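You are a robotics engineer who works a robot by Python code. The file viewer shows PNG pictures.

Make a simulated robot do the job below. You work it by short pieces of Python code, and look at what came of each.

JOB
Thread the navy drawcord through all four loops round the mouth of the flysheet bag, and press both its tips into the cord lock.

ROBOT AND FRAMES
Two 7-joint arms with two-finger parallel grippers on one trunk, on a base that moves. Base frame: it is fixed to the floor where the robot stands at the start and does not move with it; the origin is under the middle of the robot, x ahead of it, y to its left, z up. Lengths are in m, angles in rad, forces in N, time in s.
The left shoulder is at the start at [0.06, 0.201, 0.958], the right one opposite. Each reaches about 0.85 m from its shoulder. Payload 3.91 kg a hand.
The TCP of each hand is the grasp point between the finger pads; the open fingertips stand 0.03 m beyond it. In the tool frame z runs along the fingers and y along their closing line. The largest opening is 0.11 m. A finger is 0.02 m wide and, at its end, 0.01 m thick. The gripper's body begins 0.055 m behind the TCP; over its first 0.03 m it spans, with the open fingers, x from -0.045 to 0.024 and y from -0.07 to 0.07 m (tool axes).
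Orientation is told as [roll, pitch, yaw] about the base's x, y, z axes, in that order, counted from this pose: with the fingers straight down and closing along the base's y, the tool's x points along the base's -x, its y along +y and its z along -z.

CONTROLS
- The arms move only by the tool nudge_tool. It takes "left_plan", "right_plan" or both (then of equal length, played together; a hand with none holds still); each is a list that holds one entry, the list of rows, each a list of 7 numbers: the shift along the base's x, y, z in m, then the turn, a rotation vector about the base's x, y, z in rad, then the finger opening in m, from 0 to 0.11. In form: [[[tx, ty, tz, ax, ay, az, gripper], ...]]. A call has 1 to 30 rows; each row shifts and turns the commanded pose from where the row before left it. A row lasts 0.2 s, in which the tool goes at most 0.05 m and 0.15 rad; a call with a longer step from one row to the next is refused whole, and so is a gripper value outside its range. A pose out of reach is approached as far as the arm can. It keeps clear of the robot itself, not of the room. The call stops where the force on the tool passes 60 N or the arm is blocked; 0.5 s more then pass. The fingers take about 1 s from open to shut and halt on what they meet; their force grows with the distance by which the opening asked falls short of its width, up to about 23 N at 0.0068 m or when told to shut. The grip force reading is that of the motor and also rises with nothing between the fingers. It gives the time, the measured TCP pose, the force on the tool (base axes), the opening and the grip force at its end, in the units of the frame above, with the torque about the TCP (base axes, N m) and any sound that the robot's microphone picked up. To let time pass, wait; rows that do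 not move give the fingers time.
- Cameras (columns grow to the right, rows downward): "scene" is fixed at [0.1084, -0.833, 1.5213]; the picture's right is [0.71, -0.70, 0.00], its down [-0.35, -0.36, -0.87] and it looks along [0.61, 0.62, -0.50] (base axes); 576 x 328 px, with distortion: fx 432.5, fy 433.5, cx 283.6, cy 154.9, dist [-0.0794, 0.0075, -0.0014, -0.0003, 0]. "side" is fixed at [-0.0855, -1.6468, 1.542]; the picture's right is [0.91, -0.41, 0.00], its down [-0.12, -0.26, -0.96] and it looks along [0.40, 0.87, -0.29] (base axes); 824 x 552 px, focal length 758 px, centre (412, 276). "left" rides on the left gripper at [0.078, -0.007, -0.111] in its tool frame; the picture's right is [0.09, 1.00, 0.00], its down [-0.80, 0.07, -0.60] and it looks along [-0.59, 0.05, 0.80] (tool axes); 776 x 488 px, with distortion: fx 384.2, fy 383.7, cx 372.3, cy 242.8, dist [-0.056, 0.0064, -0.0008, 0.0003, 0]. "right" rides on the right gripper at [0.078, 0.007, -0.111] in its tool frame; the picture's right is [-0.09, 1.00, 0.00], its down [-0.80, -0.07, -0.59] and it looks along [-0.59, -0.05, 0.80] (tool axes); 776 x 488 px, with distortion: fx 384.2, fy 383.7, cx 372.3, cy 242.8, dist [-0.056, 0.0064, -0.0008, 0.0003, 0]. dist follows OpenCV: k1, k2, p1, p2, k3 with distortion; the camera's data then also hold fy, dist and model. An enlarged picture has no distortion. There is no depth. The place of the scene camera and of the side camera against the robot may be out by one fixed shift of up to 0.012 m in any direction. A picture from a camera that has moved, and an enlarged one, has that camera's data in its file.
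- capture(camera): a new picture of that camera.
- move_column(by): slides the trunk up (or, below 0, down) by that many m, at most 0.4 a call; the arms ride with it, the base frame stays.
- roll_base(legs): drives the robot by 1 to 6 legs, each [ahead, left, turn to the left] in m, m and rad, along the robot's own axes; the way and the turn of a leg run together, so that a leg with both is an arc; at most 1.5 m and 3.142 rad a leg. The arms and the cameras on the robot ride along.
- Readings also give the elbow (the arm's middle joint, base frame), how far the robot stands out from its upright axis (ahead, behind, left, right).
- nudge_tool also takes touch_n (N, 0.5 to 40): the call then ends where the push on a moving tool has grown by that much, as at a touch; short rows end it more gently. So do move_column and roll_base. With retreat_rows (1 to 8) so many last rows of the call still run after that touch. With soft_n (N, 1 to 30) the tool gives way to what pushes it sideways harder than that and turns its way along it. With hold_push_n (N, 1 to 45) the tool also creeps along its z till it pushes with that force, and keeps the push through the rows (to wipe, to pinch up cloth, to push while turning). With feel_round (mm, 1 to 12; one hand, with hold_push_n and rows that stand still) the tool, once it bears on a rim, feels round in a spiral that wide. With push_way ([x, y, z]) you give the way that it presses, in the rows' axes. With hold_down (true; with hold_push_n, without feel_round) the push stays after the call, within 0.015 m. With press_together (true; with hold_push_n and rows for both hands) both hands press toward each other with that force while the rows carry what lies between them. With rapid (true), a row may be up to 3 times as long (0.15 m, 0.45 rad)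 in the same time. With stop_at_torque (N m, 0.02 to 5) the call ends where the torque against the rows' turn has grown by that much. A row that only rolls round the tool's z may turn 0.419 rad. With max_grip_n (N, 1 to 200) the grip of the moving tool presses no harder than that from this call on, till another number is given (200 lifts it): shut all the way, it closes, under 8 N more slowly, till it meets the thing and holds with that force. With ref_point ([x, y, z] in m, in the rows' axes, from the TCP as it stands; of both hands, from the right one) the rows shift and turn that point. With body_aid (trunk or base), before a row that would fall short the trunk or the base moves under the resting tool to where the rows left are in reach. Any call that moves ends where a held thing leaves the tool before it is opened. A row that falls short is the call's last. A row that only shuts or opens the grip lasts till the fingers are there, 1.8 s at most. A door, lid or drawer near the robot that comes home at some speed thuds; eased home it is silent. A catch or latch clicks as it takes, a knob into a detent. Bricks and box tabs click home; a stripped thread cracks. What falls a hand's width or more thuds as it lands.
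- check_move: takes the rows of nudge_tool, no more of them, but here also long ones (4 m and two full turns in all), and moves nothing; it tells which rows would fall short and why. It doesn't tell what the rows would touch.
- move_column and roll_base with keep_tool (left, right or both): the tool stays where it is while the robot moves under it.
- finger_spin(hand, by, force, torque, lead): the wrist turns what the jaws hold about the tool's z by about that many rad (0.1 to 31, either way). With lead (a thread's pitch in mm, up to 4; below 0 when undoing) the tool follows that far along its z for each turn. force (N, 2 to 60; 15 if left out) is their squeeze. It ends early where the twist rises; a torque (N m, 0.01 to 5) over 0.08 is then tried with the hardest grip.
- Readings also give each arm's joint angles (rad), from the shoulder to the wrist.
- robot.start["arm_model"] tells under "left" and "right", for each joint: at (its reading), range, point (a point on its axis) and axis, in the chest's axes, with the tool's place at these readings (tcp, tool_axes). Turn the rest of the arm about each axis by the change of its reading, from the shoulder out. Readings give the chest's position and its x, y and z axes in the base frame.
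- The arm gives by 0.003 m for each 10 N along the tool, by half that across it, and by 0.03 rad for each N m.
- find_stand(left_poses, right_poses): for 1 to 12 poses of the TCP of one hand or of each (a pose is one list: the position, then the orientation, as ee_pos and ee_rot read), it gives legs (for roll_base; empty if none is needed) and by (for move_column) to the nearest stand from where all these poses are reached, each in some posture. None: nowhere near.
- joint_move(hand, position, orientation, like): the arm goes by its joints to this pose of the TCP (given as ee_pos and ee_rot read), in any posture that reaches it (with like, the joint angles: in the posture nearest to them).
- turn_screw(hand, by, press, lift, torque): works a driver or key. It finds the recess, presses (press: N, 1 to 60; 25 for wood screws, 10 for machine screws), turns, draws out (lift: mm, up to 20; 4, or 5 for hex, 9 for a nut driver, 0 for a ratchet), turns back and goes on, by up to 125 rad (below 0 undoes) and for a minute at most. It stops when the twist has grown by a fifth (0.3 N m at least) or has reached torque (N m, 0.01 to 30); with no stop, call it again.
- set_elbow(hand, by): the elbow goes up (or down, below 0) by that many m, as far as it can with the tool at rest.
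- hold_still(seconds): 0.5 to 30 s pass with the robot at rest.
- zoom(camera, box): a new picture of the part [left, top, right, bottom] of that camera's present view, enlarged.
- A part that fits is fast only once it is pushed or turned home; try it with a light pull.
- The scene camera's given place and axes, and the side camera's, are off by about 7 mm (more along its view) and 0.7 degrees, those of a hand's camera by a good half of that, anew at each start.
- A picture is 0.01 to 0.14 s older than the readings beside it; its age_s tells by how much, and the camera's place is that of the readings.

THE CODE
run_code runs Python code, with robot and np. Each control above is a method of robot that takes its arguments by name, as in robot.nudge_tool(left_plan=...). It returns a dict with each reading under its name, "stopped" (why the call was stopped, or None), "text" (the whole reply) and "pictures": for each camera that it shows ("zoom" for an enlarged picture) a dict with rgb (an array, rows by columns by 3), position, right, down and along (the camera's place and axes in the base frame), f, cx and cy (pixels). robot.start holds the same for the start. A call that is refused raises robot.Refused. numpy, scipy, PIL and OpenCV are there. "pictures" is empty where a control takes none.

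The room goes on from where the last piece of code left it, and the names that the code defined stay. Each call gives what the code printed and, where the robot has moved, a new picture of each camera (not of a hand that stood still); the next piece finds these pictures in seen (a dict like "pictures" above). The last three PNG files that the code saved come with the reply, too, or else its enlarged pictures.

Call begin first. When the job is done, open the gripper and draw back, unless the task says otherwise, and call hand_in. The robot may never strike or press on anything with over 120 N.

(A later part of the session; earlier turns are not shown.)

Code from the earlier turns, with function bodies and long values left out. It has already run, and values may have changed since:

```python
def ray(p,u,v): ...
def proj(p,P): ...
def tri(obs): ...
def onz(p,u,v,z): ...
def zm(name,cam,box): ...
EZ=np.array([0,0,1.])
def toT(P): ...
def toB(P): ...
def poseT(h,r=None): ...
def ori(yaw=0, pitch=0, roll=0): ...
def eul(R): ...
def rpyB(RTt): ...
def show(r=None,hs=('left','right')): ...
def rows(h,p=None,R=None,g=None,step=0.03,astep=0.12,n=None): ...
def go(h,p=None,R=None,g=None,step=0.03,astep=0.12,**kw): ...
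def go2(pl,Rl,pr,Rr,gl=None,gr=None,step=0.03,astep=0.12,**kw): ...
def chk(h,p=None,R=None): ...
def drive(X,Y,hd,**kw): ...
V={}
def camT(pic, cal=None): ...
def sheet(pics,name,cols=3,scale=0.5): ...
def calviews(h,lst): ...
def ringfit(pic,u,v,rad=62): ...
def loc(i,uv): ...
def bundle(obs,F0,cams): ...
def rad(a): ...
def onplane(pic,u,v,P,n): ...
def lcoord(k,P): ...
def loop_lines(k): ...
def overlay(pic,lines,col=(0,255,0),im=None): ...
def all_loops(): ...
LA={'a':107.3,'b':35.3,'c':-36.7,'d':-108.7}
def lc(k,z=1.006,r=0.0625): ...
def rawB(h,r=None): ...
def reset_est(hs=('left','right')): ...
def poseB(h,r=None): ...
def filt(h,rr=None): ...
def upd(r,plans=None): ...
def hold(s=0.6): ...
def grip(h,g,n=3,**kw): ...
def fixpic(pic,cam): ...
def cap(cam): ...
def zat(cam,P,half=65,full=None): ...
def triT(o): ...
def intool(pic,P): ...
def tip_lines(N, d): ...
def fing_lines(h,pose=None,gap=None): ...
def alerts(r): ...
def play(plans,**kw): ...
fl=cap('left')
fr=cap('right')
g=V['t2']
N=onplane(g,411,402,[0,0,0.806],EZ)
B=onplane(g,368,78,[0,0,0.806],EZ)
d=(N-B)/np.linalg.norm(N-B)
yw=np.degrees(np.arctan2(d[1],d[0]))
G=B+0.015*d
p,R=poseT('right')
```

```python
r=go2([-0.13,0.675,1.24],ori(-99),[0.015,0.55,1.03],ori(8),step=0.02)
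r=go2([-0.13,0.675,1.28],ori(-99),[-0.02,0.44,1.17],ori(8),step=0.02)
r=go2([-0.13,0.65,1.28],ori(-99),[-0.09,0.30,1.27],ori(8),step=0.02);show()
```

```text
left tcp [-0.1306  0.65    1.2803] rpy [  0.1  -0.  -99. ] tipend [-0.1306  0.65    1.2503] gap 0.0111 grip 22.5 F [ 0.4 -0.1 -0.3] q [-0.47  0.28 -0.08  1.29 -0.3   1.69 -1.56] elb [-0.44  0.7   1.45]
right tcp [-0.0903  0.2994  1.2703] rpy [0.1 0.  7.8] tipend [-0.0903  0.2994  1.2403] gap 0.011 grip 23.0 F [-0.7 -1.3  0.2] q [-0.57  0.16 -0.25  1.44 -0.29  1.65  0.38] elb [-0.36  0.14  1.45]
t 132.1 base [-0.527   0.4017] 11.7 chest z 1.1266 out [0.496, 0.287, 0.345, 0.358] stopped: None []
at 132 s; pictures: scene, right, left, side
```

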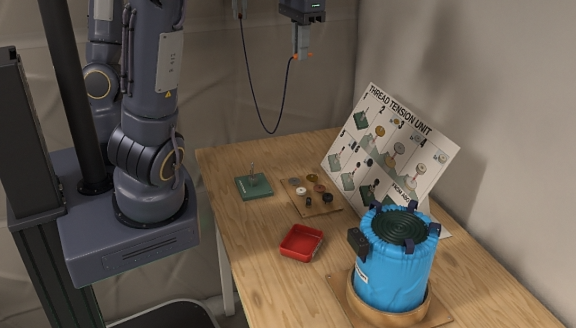

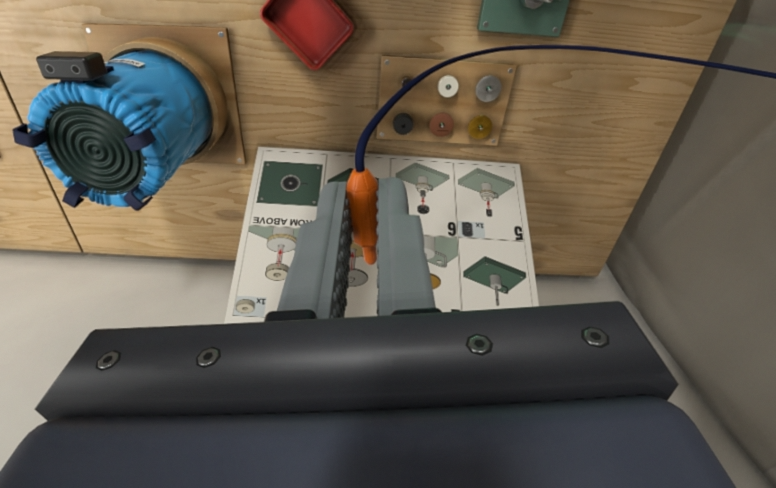

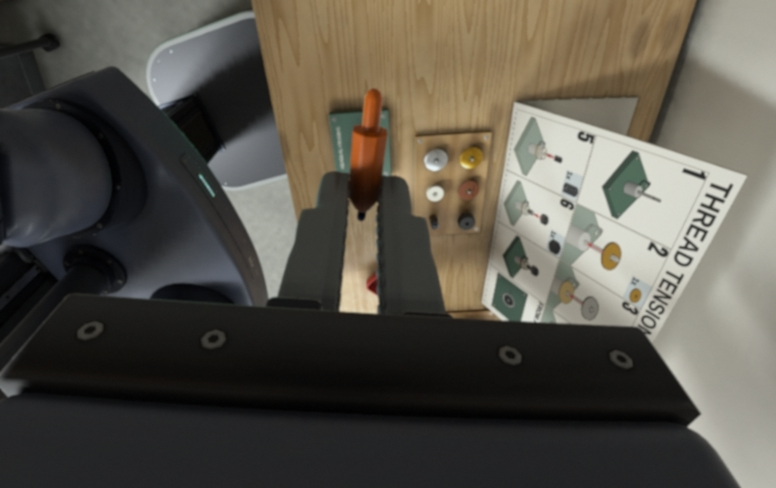

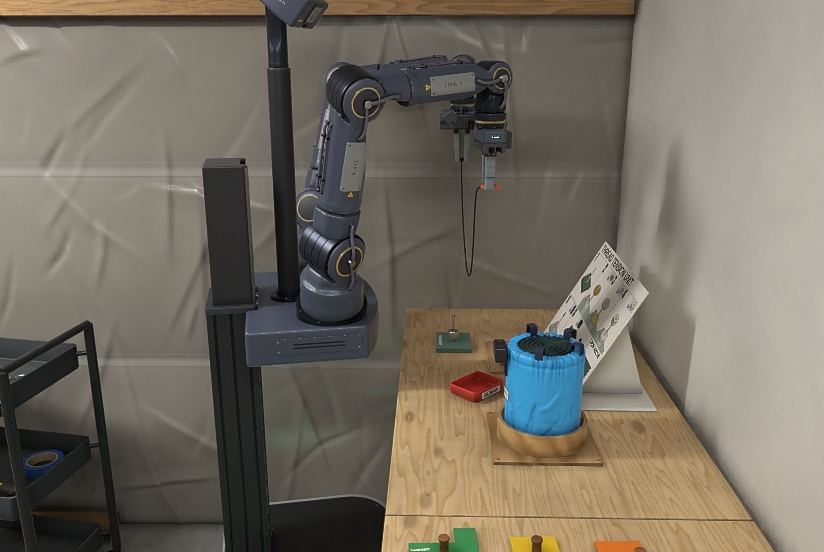

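```python
r=drive(-0.565,0.02,0);alerts(r);show()
```

```text
left tcp [-0.1278  0.1777  1.2806] rpy [   0.3    0.  -110.8] tipend [-0.1277  0.1777  1.2506] gap 0.0111 grip 22.9 F [ 0.5 -0.1 -0.4] q [-0.47  0.28 -0.08  1.29 -0.3   1.69 -1.56] elb [-0.42  0.29  1.45]
right tcp [-0.1588 -0.1731  1.2713] rpy [ 0.2  0.2 -4.1] tipend [-0.1589 -0.173   1.2413] gap 0.011 grip 23.1 F [-0.7  0.   0.6] q [-0.57  0.16 -0.25  1.44 -0.29  1.65  0.38] elb [-0.46 -0.27  1.45]
t 136.2 base [-0.5628  0.0171] 0.4 chest z 1.1271 out [0.496, 0.287, 0.346, 0.358] stopped: None []
at 136 s; pictures: scene, right, left, side
```

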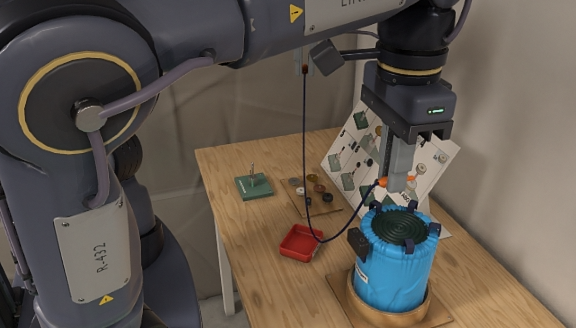

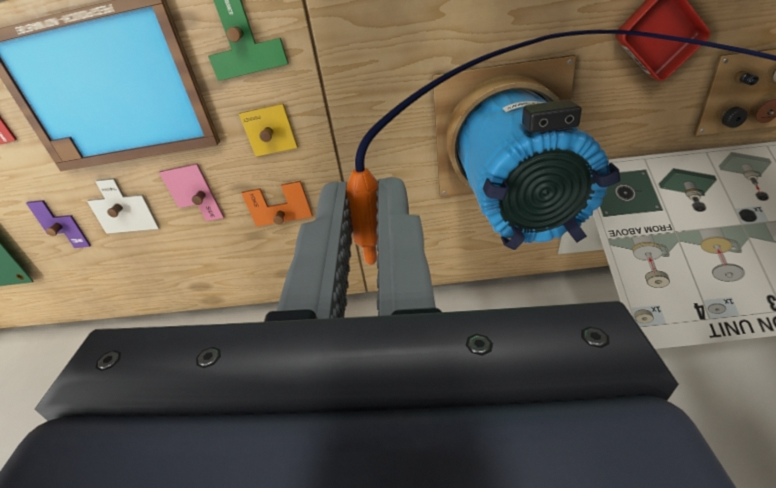

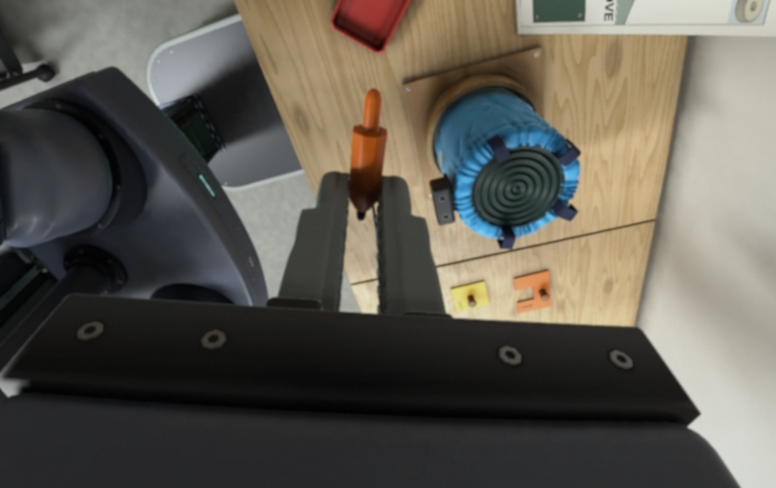

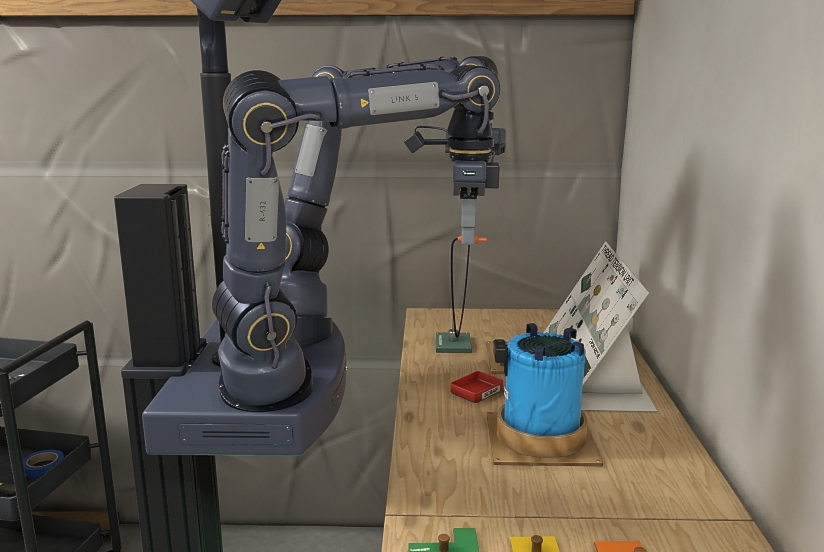

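```python
HOLD={'left':np.array([0.0425,0,0.0254])}
def tang(k): return rad(LA[k]+90)
def tcp_for(N,yawdir,h='left',off=None):
    # nose end at N, tip heading yawdir (deg), camera leading
    R=ori(yawdir-180);off=HOLD[h] if off is None else off
    return np.array(N)-R@off,R
r=go2([-0.13,0.04,1.24],ori(-150),[-0.20,-0.29,1.24],ori(-40),step=0.02)
r=go2([-0.11,-0.045,1.16],ori(-198.7),[-0.20,-0.33,1.22],ori(-50),step=0.02);show()
p,R=tcp_for(lc('d',1.03)-0.016*tang('d'),LA['d']+90)
r=go('left',p,R,step=0.015);show(hs=['left'])
p,R=poseT('left')
V['i1']=zat('left',lc('d')-0.01*tang('d')+[0,0,0.01],130)
V['i1s']=zat('side',lc('d')-0.02*tang('d'),68)
```

```text
left tcp [-0.1092 -0.0448  1.1605] rpy [ -0.   -0.1 161.3] tipend [-0.1092 -0.0448  1.1305] gap 0.0111 grip 23.7 F [-0.6  0.3 -1.4] q [-0.53  0.74  0.29  1.24 -0.44  1.46 -2.58] elb [-0.31  0.2   1.4 ]
right tcp [-0.2004 -0.3303  1.2196] rpy [ -0.1  -0.1 -49.9] tipend [-0.2004 -0.3304  1.1896] gap 0.011 grip 23.4 F [-0.1 -0.6 -0.1] q [-0.36 -0.03 -0.45  1.63 -0.37  1.51  0.79] elb [-0.51 -0.3   1.44]
t 143.5 base [-0.5628  0.0171] 0.4 chest z 1.1275 out [0.555, 0.287, 0.296, 0.402] stopped: None []
left tcp [-0.0734 -0.0365  1.0554] rpy [ -0.   -0.1 161.3] tipend [-0.0734 -0.0365  1.0254] gap 0.0111 grip 23.3 F [-0.8 -0.6 -0.3] q [-0.46  0.88  0.22  1.31 -0.49  1.22 -2.62] elb [-0.27  0.18  1.37]
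t 145.6 base [-0.5628  0.0171] 0.4 chest z 1.1272 out [0.591, 0.287, 0.294, 0.402] stopped: None []
at 146 s; pictures: scene, right, left, side, 194_zoom.png, 196_zoom.png
```

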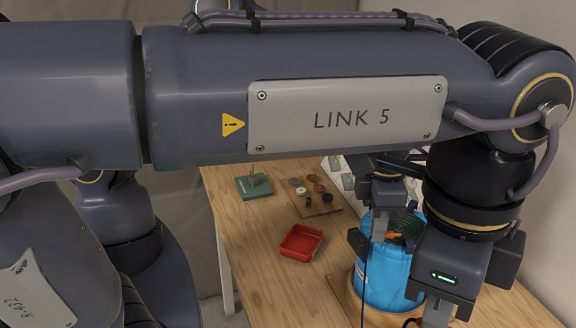

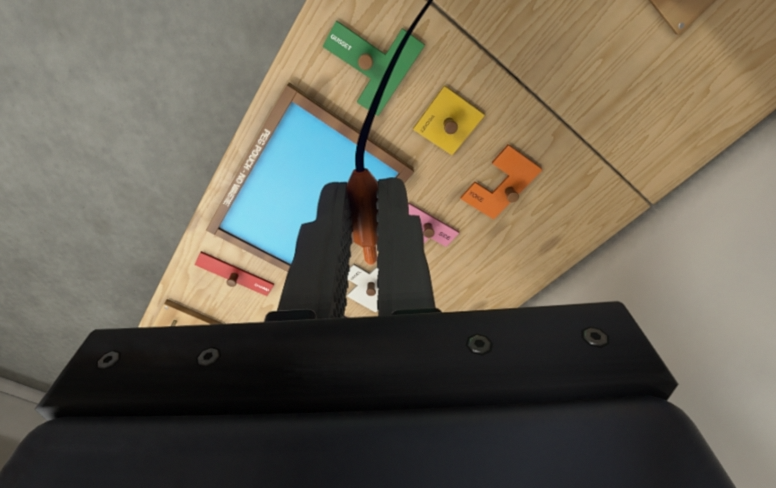

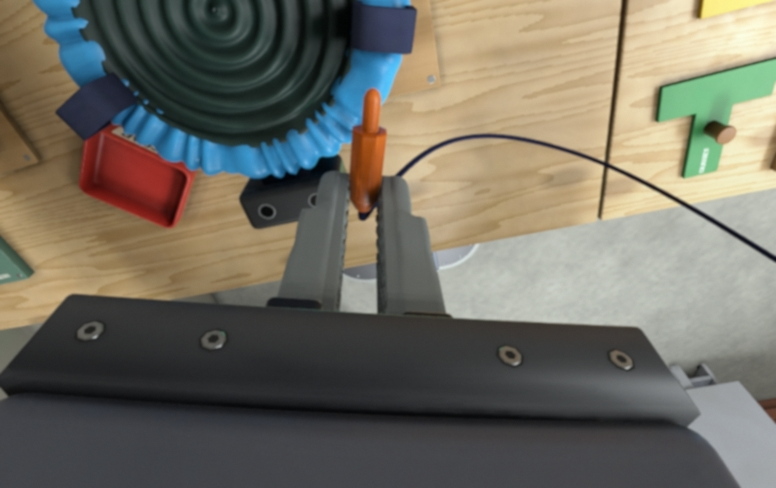

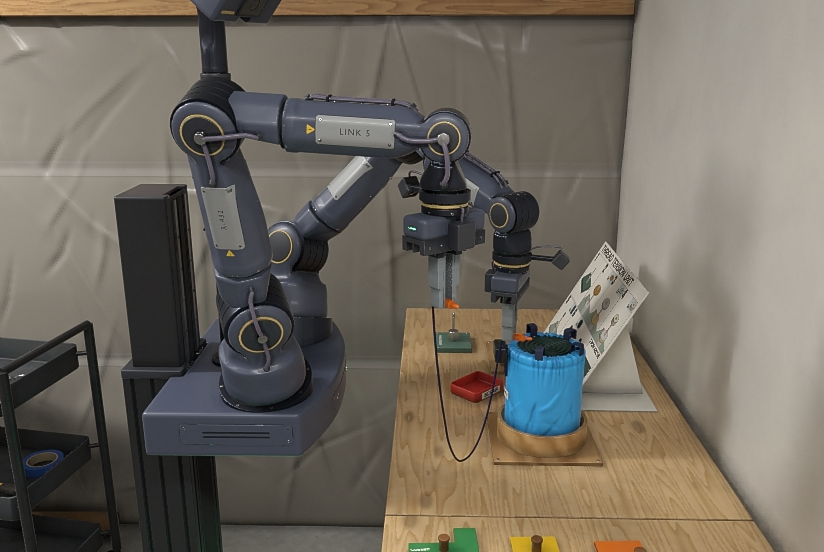

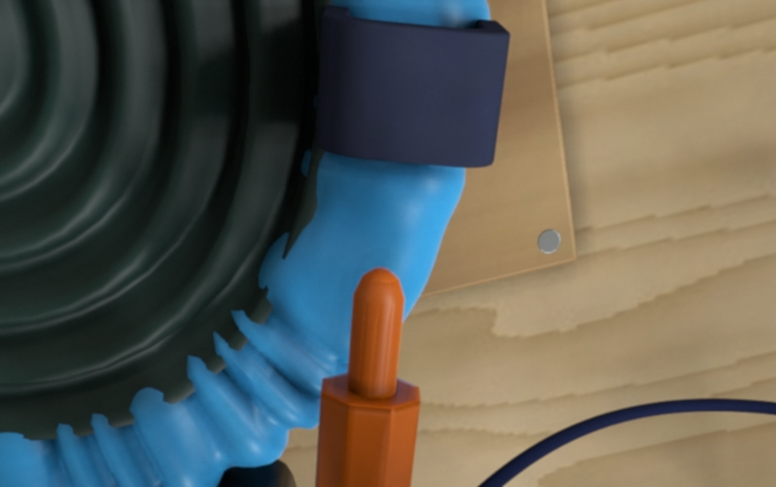

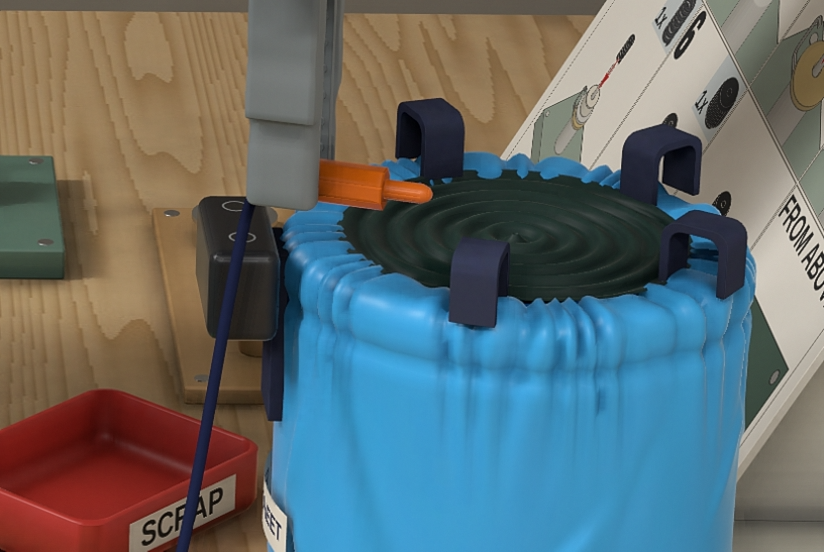

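```python
def held_lines(h='left',pose=None):
    p,R=pose or poseT(h);off=HOLD[h];return tip_lines(p+R@off,R[:,0]*np.sign(off[0]))
r=go('right',[-0.19,-0.29,1.12],ori(-50),step=0.015)
p,R=tcp_for(lc('d',1.0095)-0.012*tang('d'),LA['d']+90)
r=go('left',p,R,step=0.004,touch_n=3);show(hs=['left'])
def look(P,k='x',half=130,lines=None,scene=False):
    a=zat('left',P,half);b=zat('side',P,68)
    V[k]=a;V[k+'s']=b
    if lines is not None:
        sheet([overlay(a,lines),overlay(b,lines)],'a.png',2,1.0)
    if scene: V[k+'c']=zat('scene',P,48)
look(lc('d')-0.012*tang('d'),'i2',lines=all_loops()+held_lines())
```

```text
left tcp [-0.0699 -0.0385  1.0346] rpy [ -0.   -0.  161.3] tipend [-0.0699 -0.0385  1.0046] gap 0.0111 grip 23.5 F [-0.4  0.3  0.1] q [-0.45  0.92  0.22  1.32 -0.5   1.18 -2.61] elb [-0.26  0.18  1.36]
t 149.4 base [-0.5628  0.0171] 0.4 chest z 1.127 out [0.594, 0.287, 0.294, 0.373] stopped: None []
at 149 s; pictures: scene, right, left, side, a.png
```

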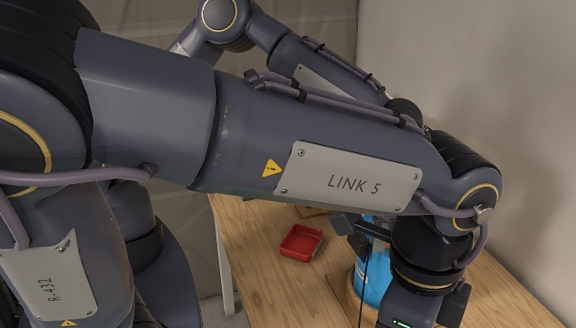

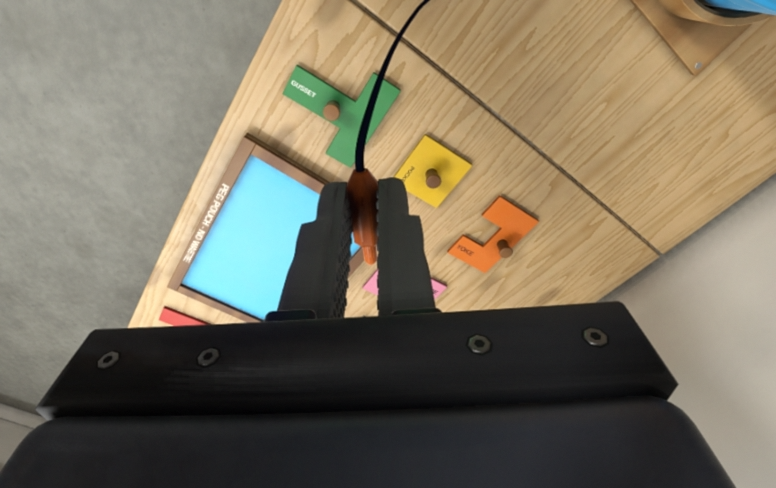

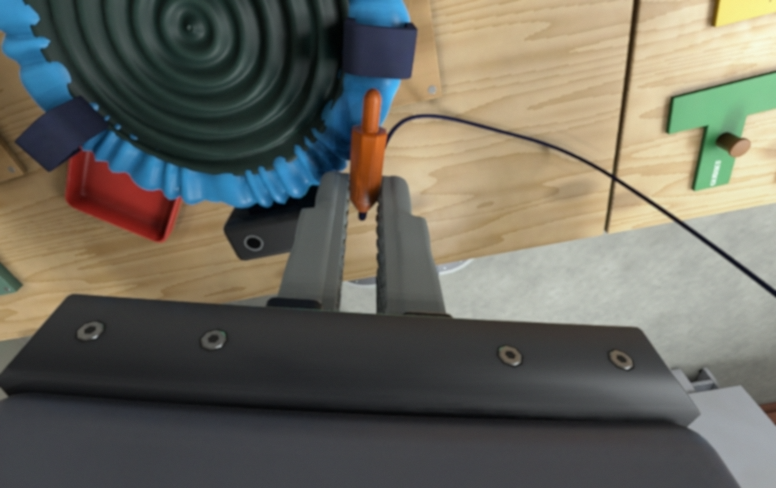

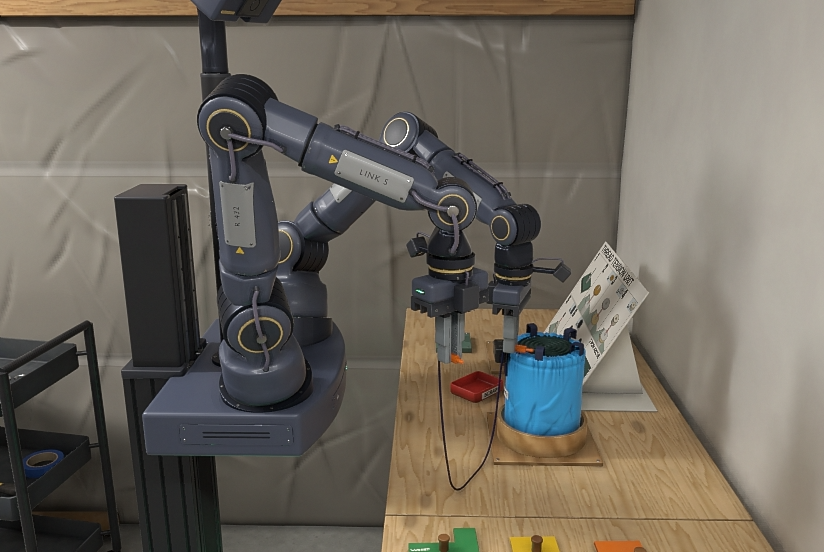

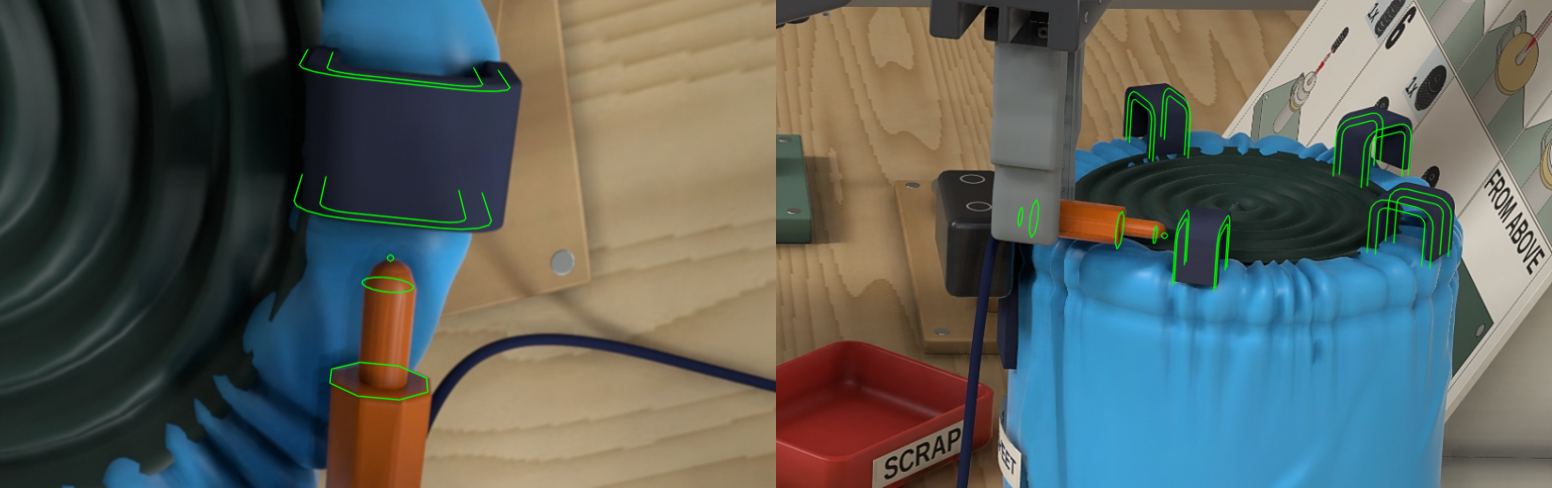

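```python
def ins(k,t,z=1.0055,dr=0.0,dyaw=0,step=0.003,touch=3):
    p,R=tcp_for(lc(k,z,0.0625+dr)+t*tang(k),LA[k]+90+dyaw)
    return go('left',p,R,step=step,touch_n=touch)
r=ins('d',-0.003,1.0058,0.001)
if not r['stopped']: r=ins('d',0.024,1.0053,0.001)
show(hs=['left'])
look(lc('d')+0.002*tang('d'),'i3',lines=all_loops()+held_lines())
```

```text
left tcp [-0.0363 -0.051   1.0308] rpy [ -0.   -0.  161.3] tipend [-0.0363 -0.051   1.0008] gap 0.0111 grip 23.1 F [ 0.4 -0.4 -0.5] q [-0.45  1.02  0.22  1.13 -0.51  1.25 -2.66] elb [-0.24  0.16  1.34]
t 153.2 base [-0.5628  0.0171] 0.4 chest z 1.127 out [0.628, 0.287, 0.294, 0.373] stopped: None []
at 153 s; pictures: scene, left, side, a.png
```

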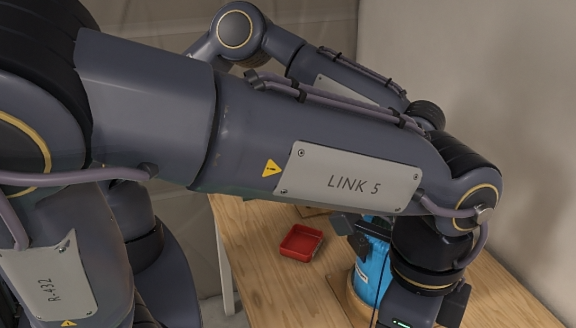

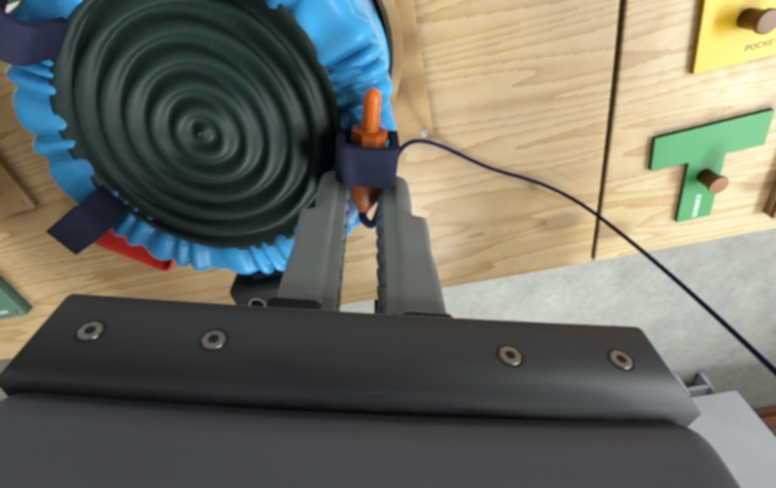

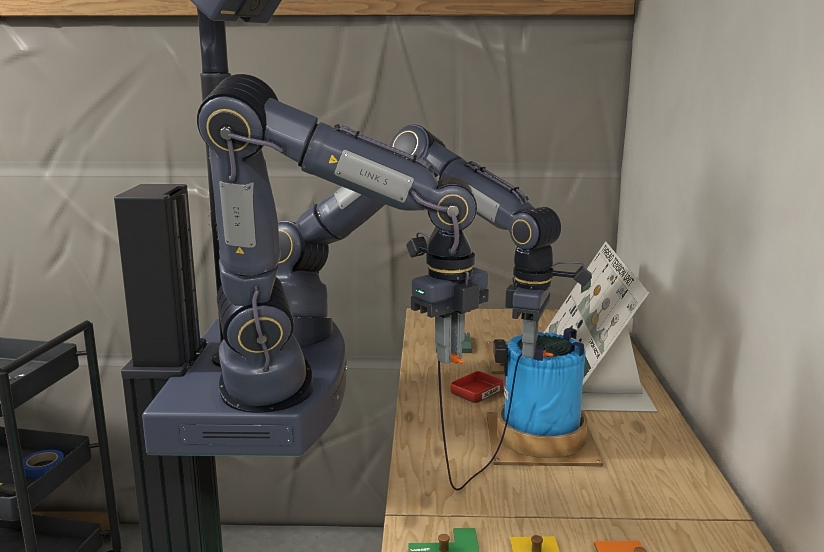

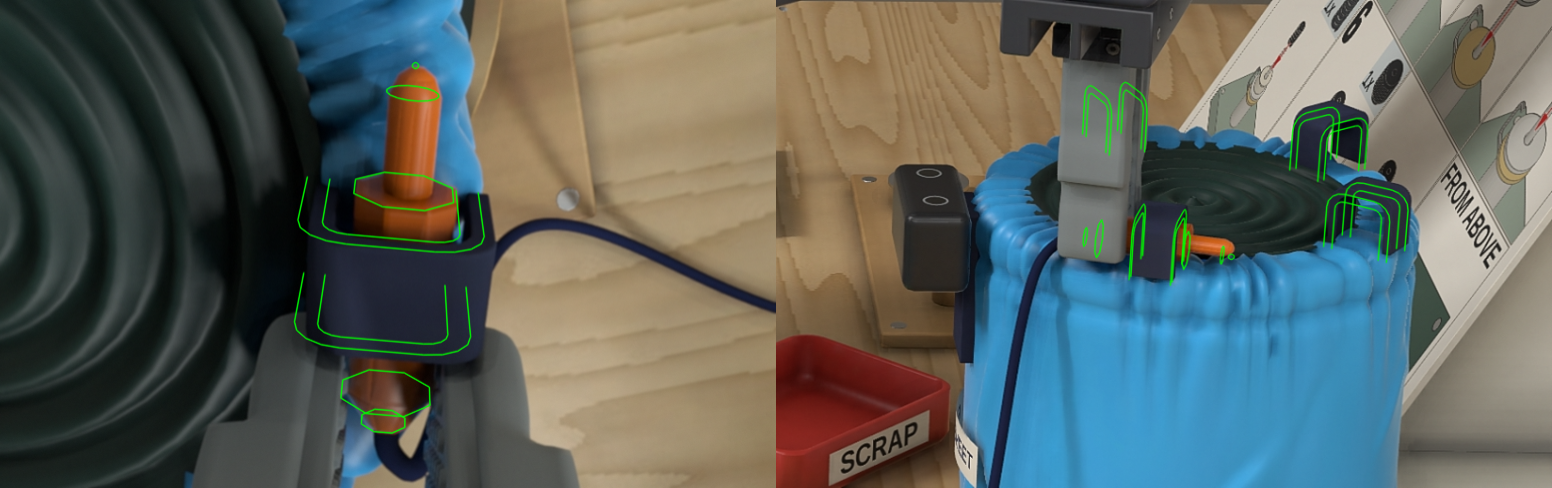

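```python
p,R=poseT('left')
r=go('left',p+[0,0,-0.005],step=0.0005,touch_n=1.8);show(hs=['left'])
r=hold(1.0);show(hs=['left'])
look(lc('d')+0.002*tang('d'),'i4')
```

```text
STOPPED stopped in row 5 (left hand): the force on the tool changed by as much as was asked; the commanded pose now lies on the row's line, as far along as the tool got
left tcp [-0.0362 -0.0516  1.0283] rpy [ -0.1   0.  161.3] tipend [-0.0362 -0.0516  0.9983] gap 0.0111 grip 23.0 F [-0.1  0.  -0.3] q [-0.45  1.02  0.22  1.14 -0.51  1.24 -2.66] elb [-0.24  0.16  1.34]
t 154.8 base [-0.5628  0.0171] 0.4 chest z 1.127 out [0.627, 0.287, 0.294, 0.373] stopped: stopped in row 5 (left hand): the force on the tool changed by as much as was asked; the commanded pose now lies on the row's line, as far along as the tool got []
left tcp [-0.0362 -0.0516  1.0283] rpy [ -0.1   0.  161.3] tipend [-0.0362 -0.0516  0.9983] gap 0.0111 grip 22.8 F [-0.  -0.7 -0.7] q [-0.45  1.02  0.22  1.14 -0.51  1.24 -2.66] elb [-0.24  0.16  1.34]
t 155.8 base [-0.5628  0.0171] 0.4 chest z 1.127 out [0.627, 0.287, 0.294, 0.373] stopped: None []
at 156 s; pictures: scene, side, 215_zoom.png, 217_zoom.png
```

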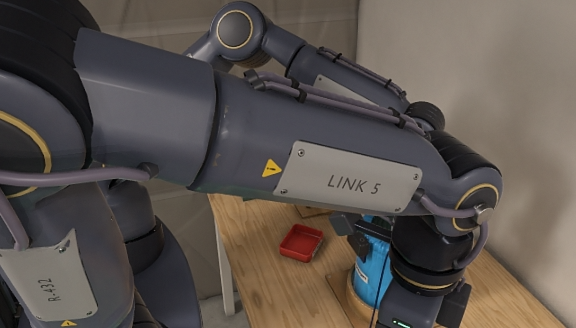

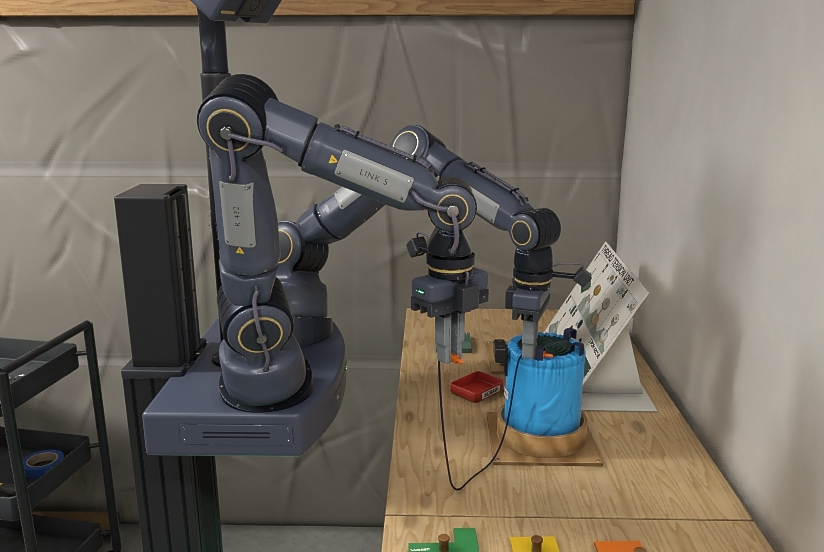

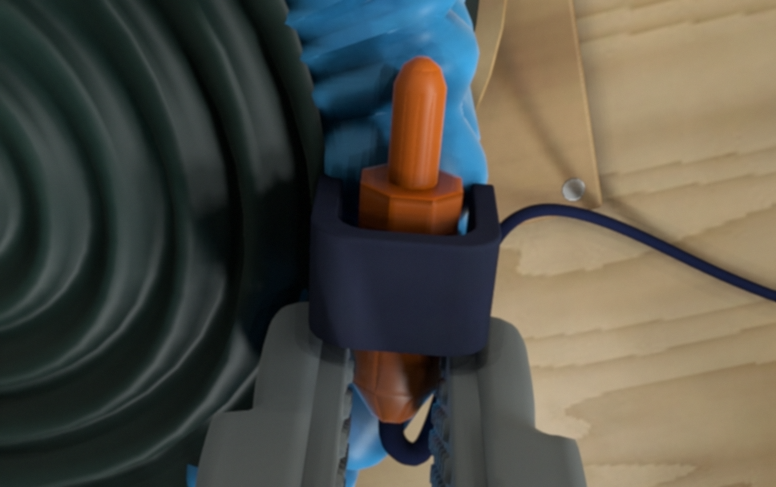

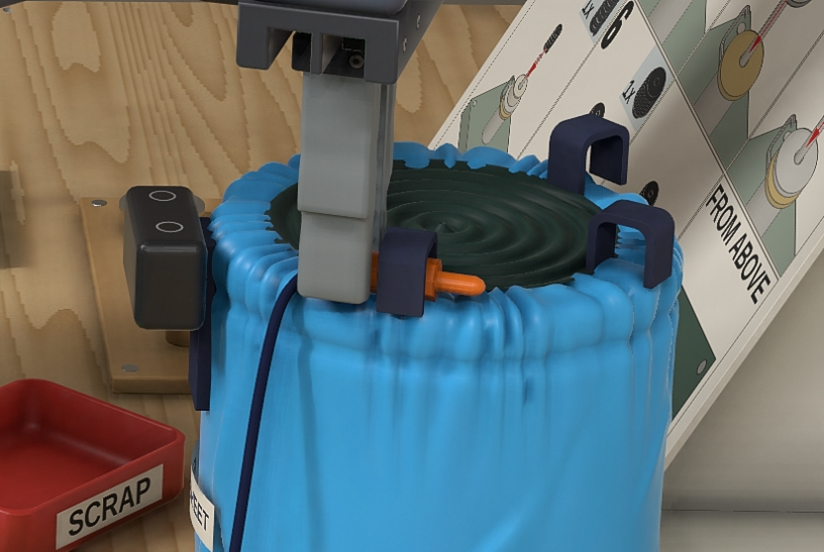

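```python
r=grip('left',0.0155,4);show(hs=['left'])
look(lc('d')+0.002*tang('d'),'i5')
```

```text
left tcp [-0.0361 -0.0515  1.0284] rpy [ -0.1  -0.  161.3] tipend [-0.0361 -0.0515  0.9984] gap 0.016 grip 0.1 F [-0.3  0.1 -0.1] q [-0.45  1.02  0.22  1.14 -0.51  1.25 -2.66] elb [-0.24  0.16  1.34]
t 157.2 base [-0.5628  0.0171] 0.4 chest z 1.127 out [0.628, 0.287, 0.294, 0.373] stopped: None []
at 157 s; pictures: scene, left, side, 221_zoom.png, 223_zoom.png
```

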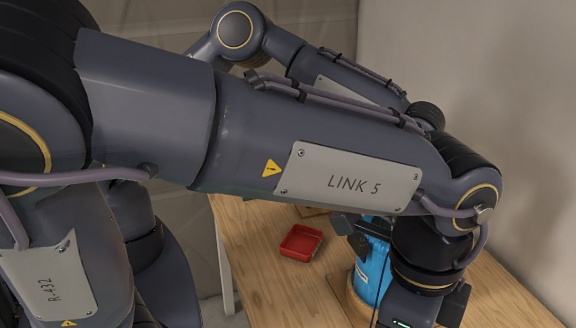

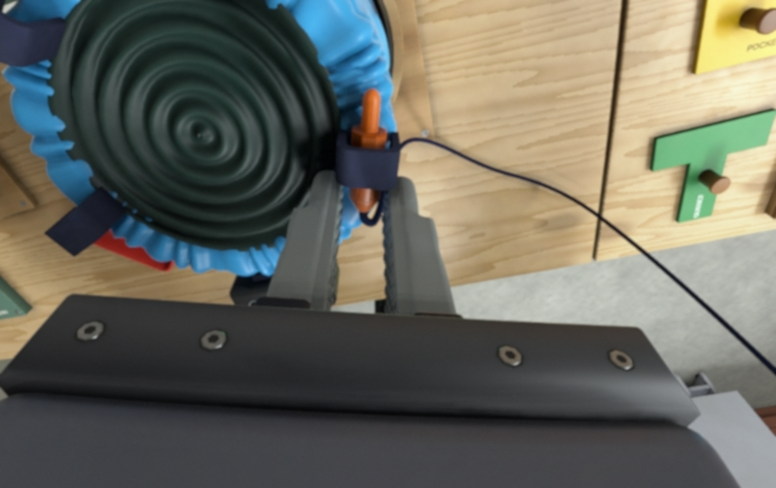

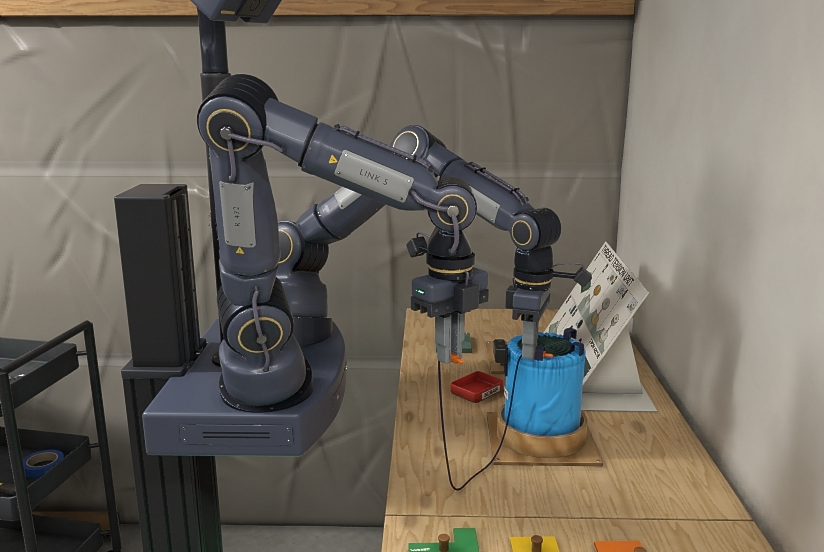

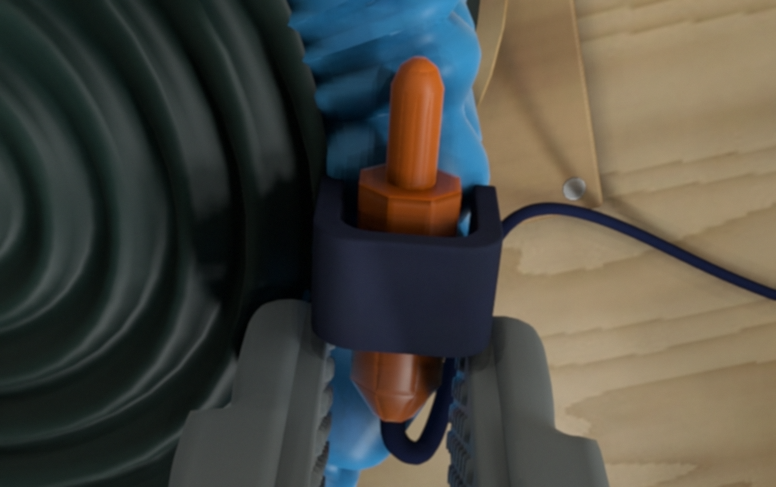

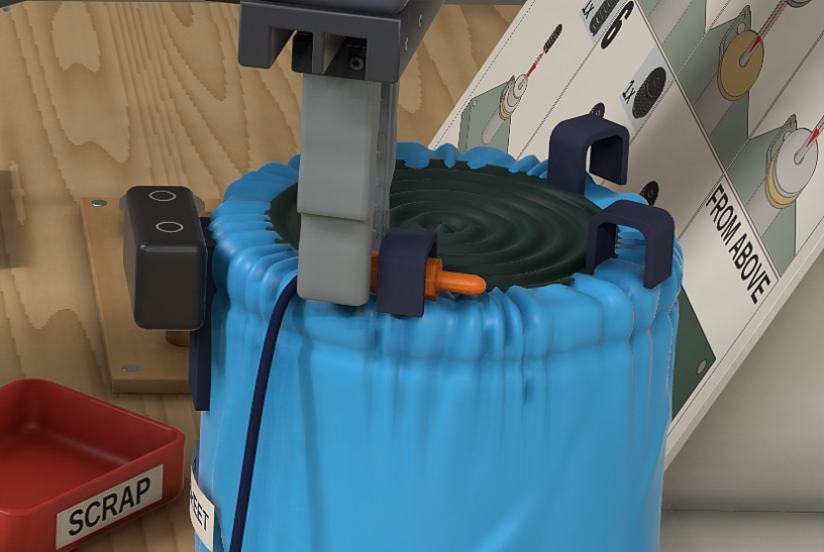

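```python
def hop(k,t=0.0215,dr=0.001,z=0.9995,g=0.02):
    p,R=poseT('left')
    r=go('left',p+[0,0,0.003],g=g,step=0.0015)
    r=go('left',[p[0],p[1],1.056],step=0.008)
    q=lc(k,1.056,0.0625+dr)+t*tang(k)
    r=go('left',q,ori(LA[k]-90),step=0.012)
    return q
q=hop('d')
r=go('left',[q[0],q[1],1.042],step=0.005,touch_n=3);show(hs=['left'])
look(lc('d')+0.01*tang('d'),'i6')
```

```text
left tcp [ 0.0017 -0.0637  1.0418] rpy [  0.1   0.  161.3] tipend [ 0.0017 -0.0638  1.0118] gap 0.0198 grip 0.2 F [-0.   0.1  0. ] q [-0.46  1.13  0.22  0.88 -0.51  1.37 -2.74] elb [-0.23  0.14  1.31]
t 161.4 base [-0.5628  0.0171] 0.4 chest z 1.127 out [0.665, 0.287, 0.294, 0.373] stopped: None []
at 161 s; pictures: scene, left, side, 230_zoom.png, 232_zoom.png
```

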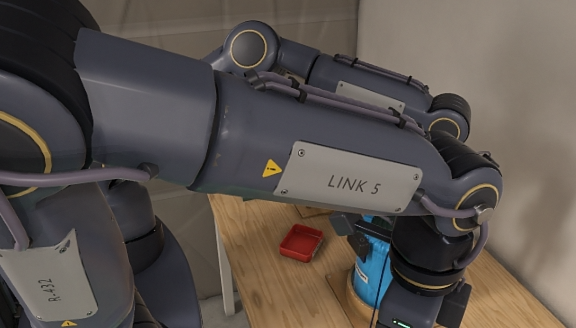

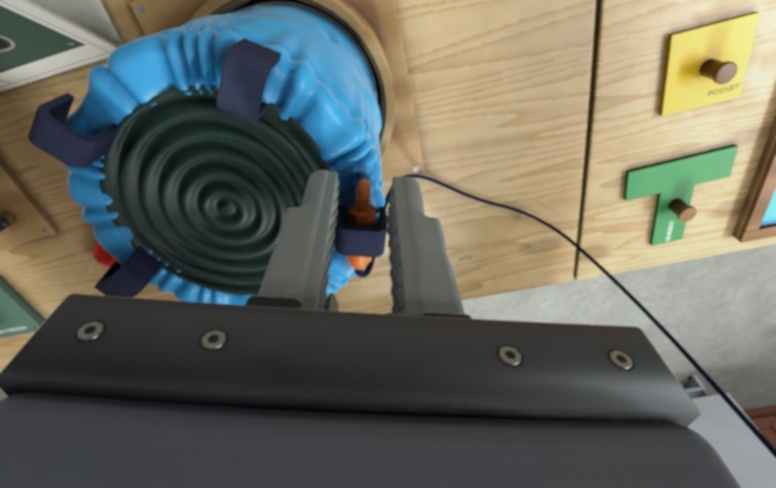

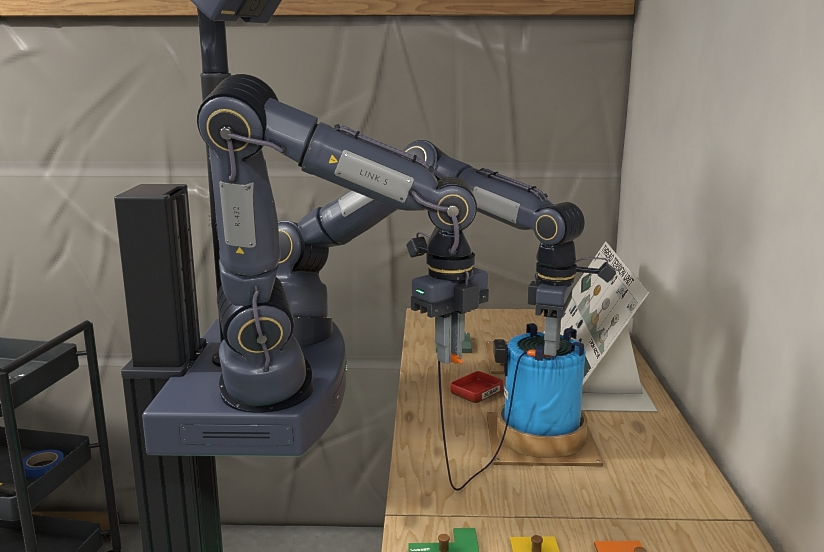

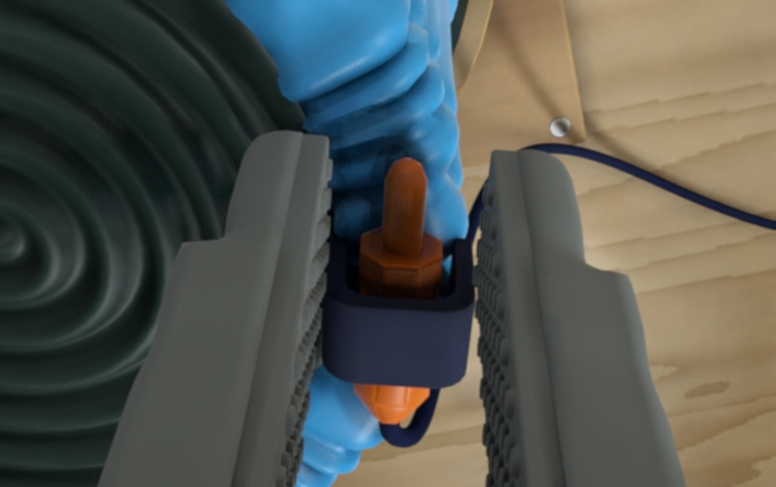

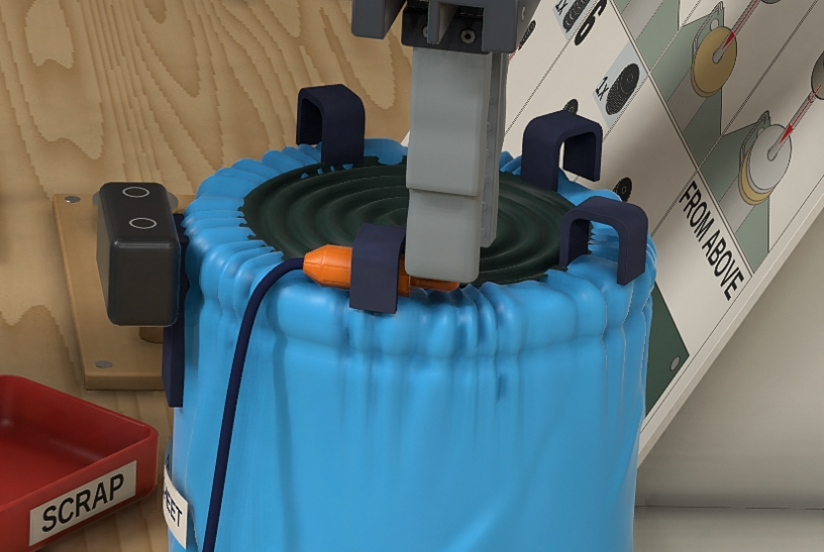

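```python
r=go('left',[q[0],q[1],1.0292],step=0.003,touch_n=3.5);show(hs=['left'])
r=grip('left',0.0,5);show(hs=['left'])
V['n1']=zat('left',lc('d')+0.01*tang('d'),130)
p,R=poseT('left')
r=go('left',p+[0,0,0.0012]+0.003*tang('d'),step=0.003,touch_n=3.5)
r=go('left',p+[0,0,0.0015]+0.033*tang('d'),step=0.004,touch_n=3.5);show(hs=['left'])
V['n2']=zat('side',lc('d')+0.03*tang('d'),68)
V['n3']=zat('left',lc('d')+0.03*tang('d'),130)
```

```text
left tcp [ 0.0016 -0.0636  1.0295] rpy [  0.1   0.  161.3] tipend [ 0.0016 -0.0637  0.9995] gap 0.0198 grip 0.0 F [-0.4  0.6 -0.2] q [-0.45  1.14  0.22  0.9  -0.51  1.34 -2.73] elb [-0.23  0.14  1.31]
t 162.8 base [-0.5628  0.0171] 0.4 chest z 1.1271 out [0.665, 0.287, 0.294, 0.373] stopped: None []
left tcp [ 0.0016 -0.0634  1.0295] rpy [  0.1   0.1 161.2] tipend [ 0.0016 -0.0634  0.9995] gap 0.0045 grip 22.9 F [-0.6 -1.6  0.4] q [-0.45  1.14  0.22  0.9  -0.51  1.34 -2.74] elb [-0.23  0.14  1.3 ]
t 164.4 base [-0.5628  0.0171] 0.4 chest z 1.127 out [0.666, 0.287, 0.294, 0.373] stopped: None []
left tcp [ 0.0331 -0.074   1.0312] rpy [  0.1   0.1 161.2] tipend [ 0.0331 -0.0741  1.0012] gap 0.0045 grip 23.2 F [-1.2 -0.5  0.4] q [-0.47  1.28  0.22  0.61 -0.51  1.47 -2.81] elb [-0.21  0.12  1.27]
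t 167.2 base [-0.5628  0.0171] 0.4 chest z 1.127 out [0.698, 0.287, 0.294, 0.373] stopped: None []
at 167 s; pictures: scene, left, side, 237_zoom.png, 241_zoom.png, 243_zoom.png
```

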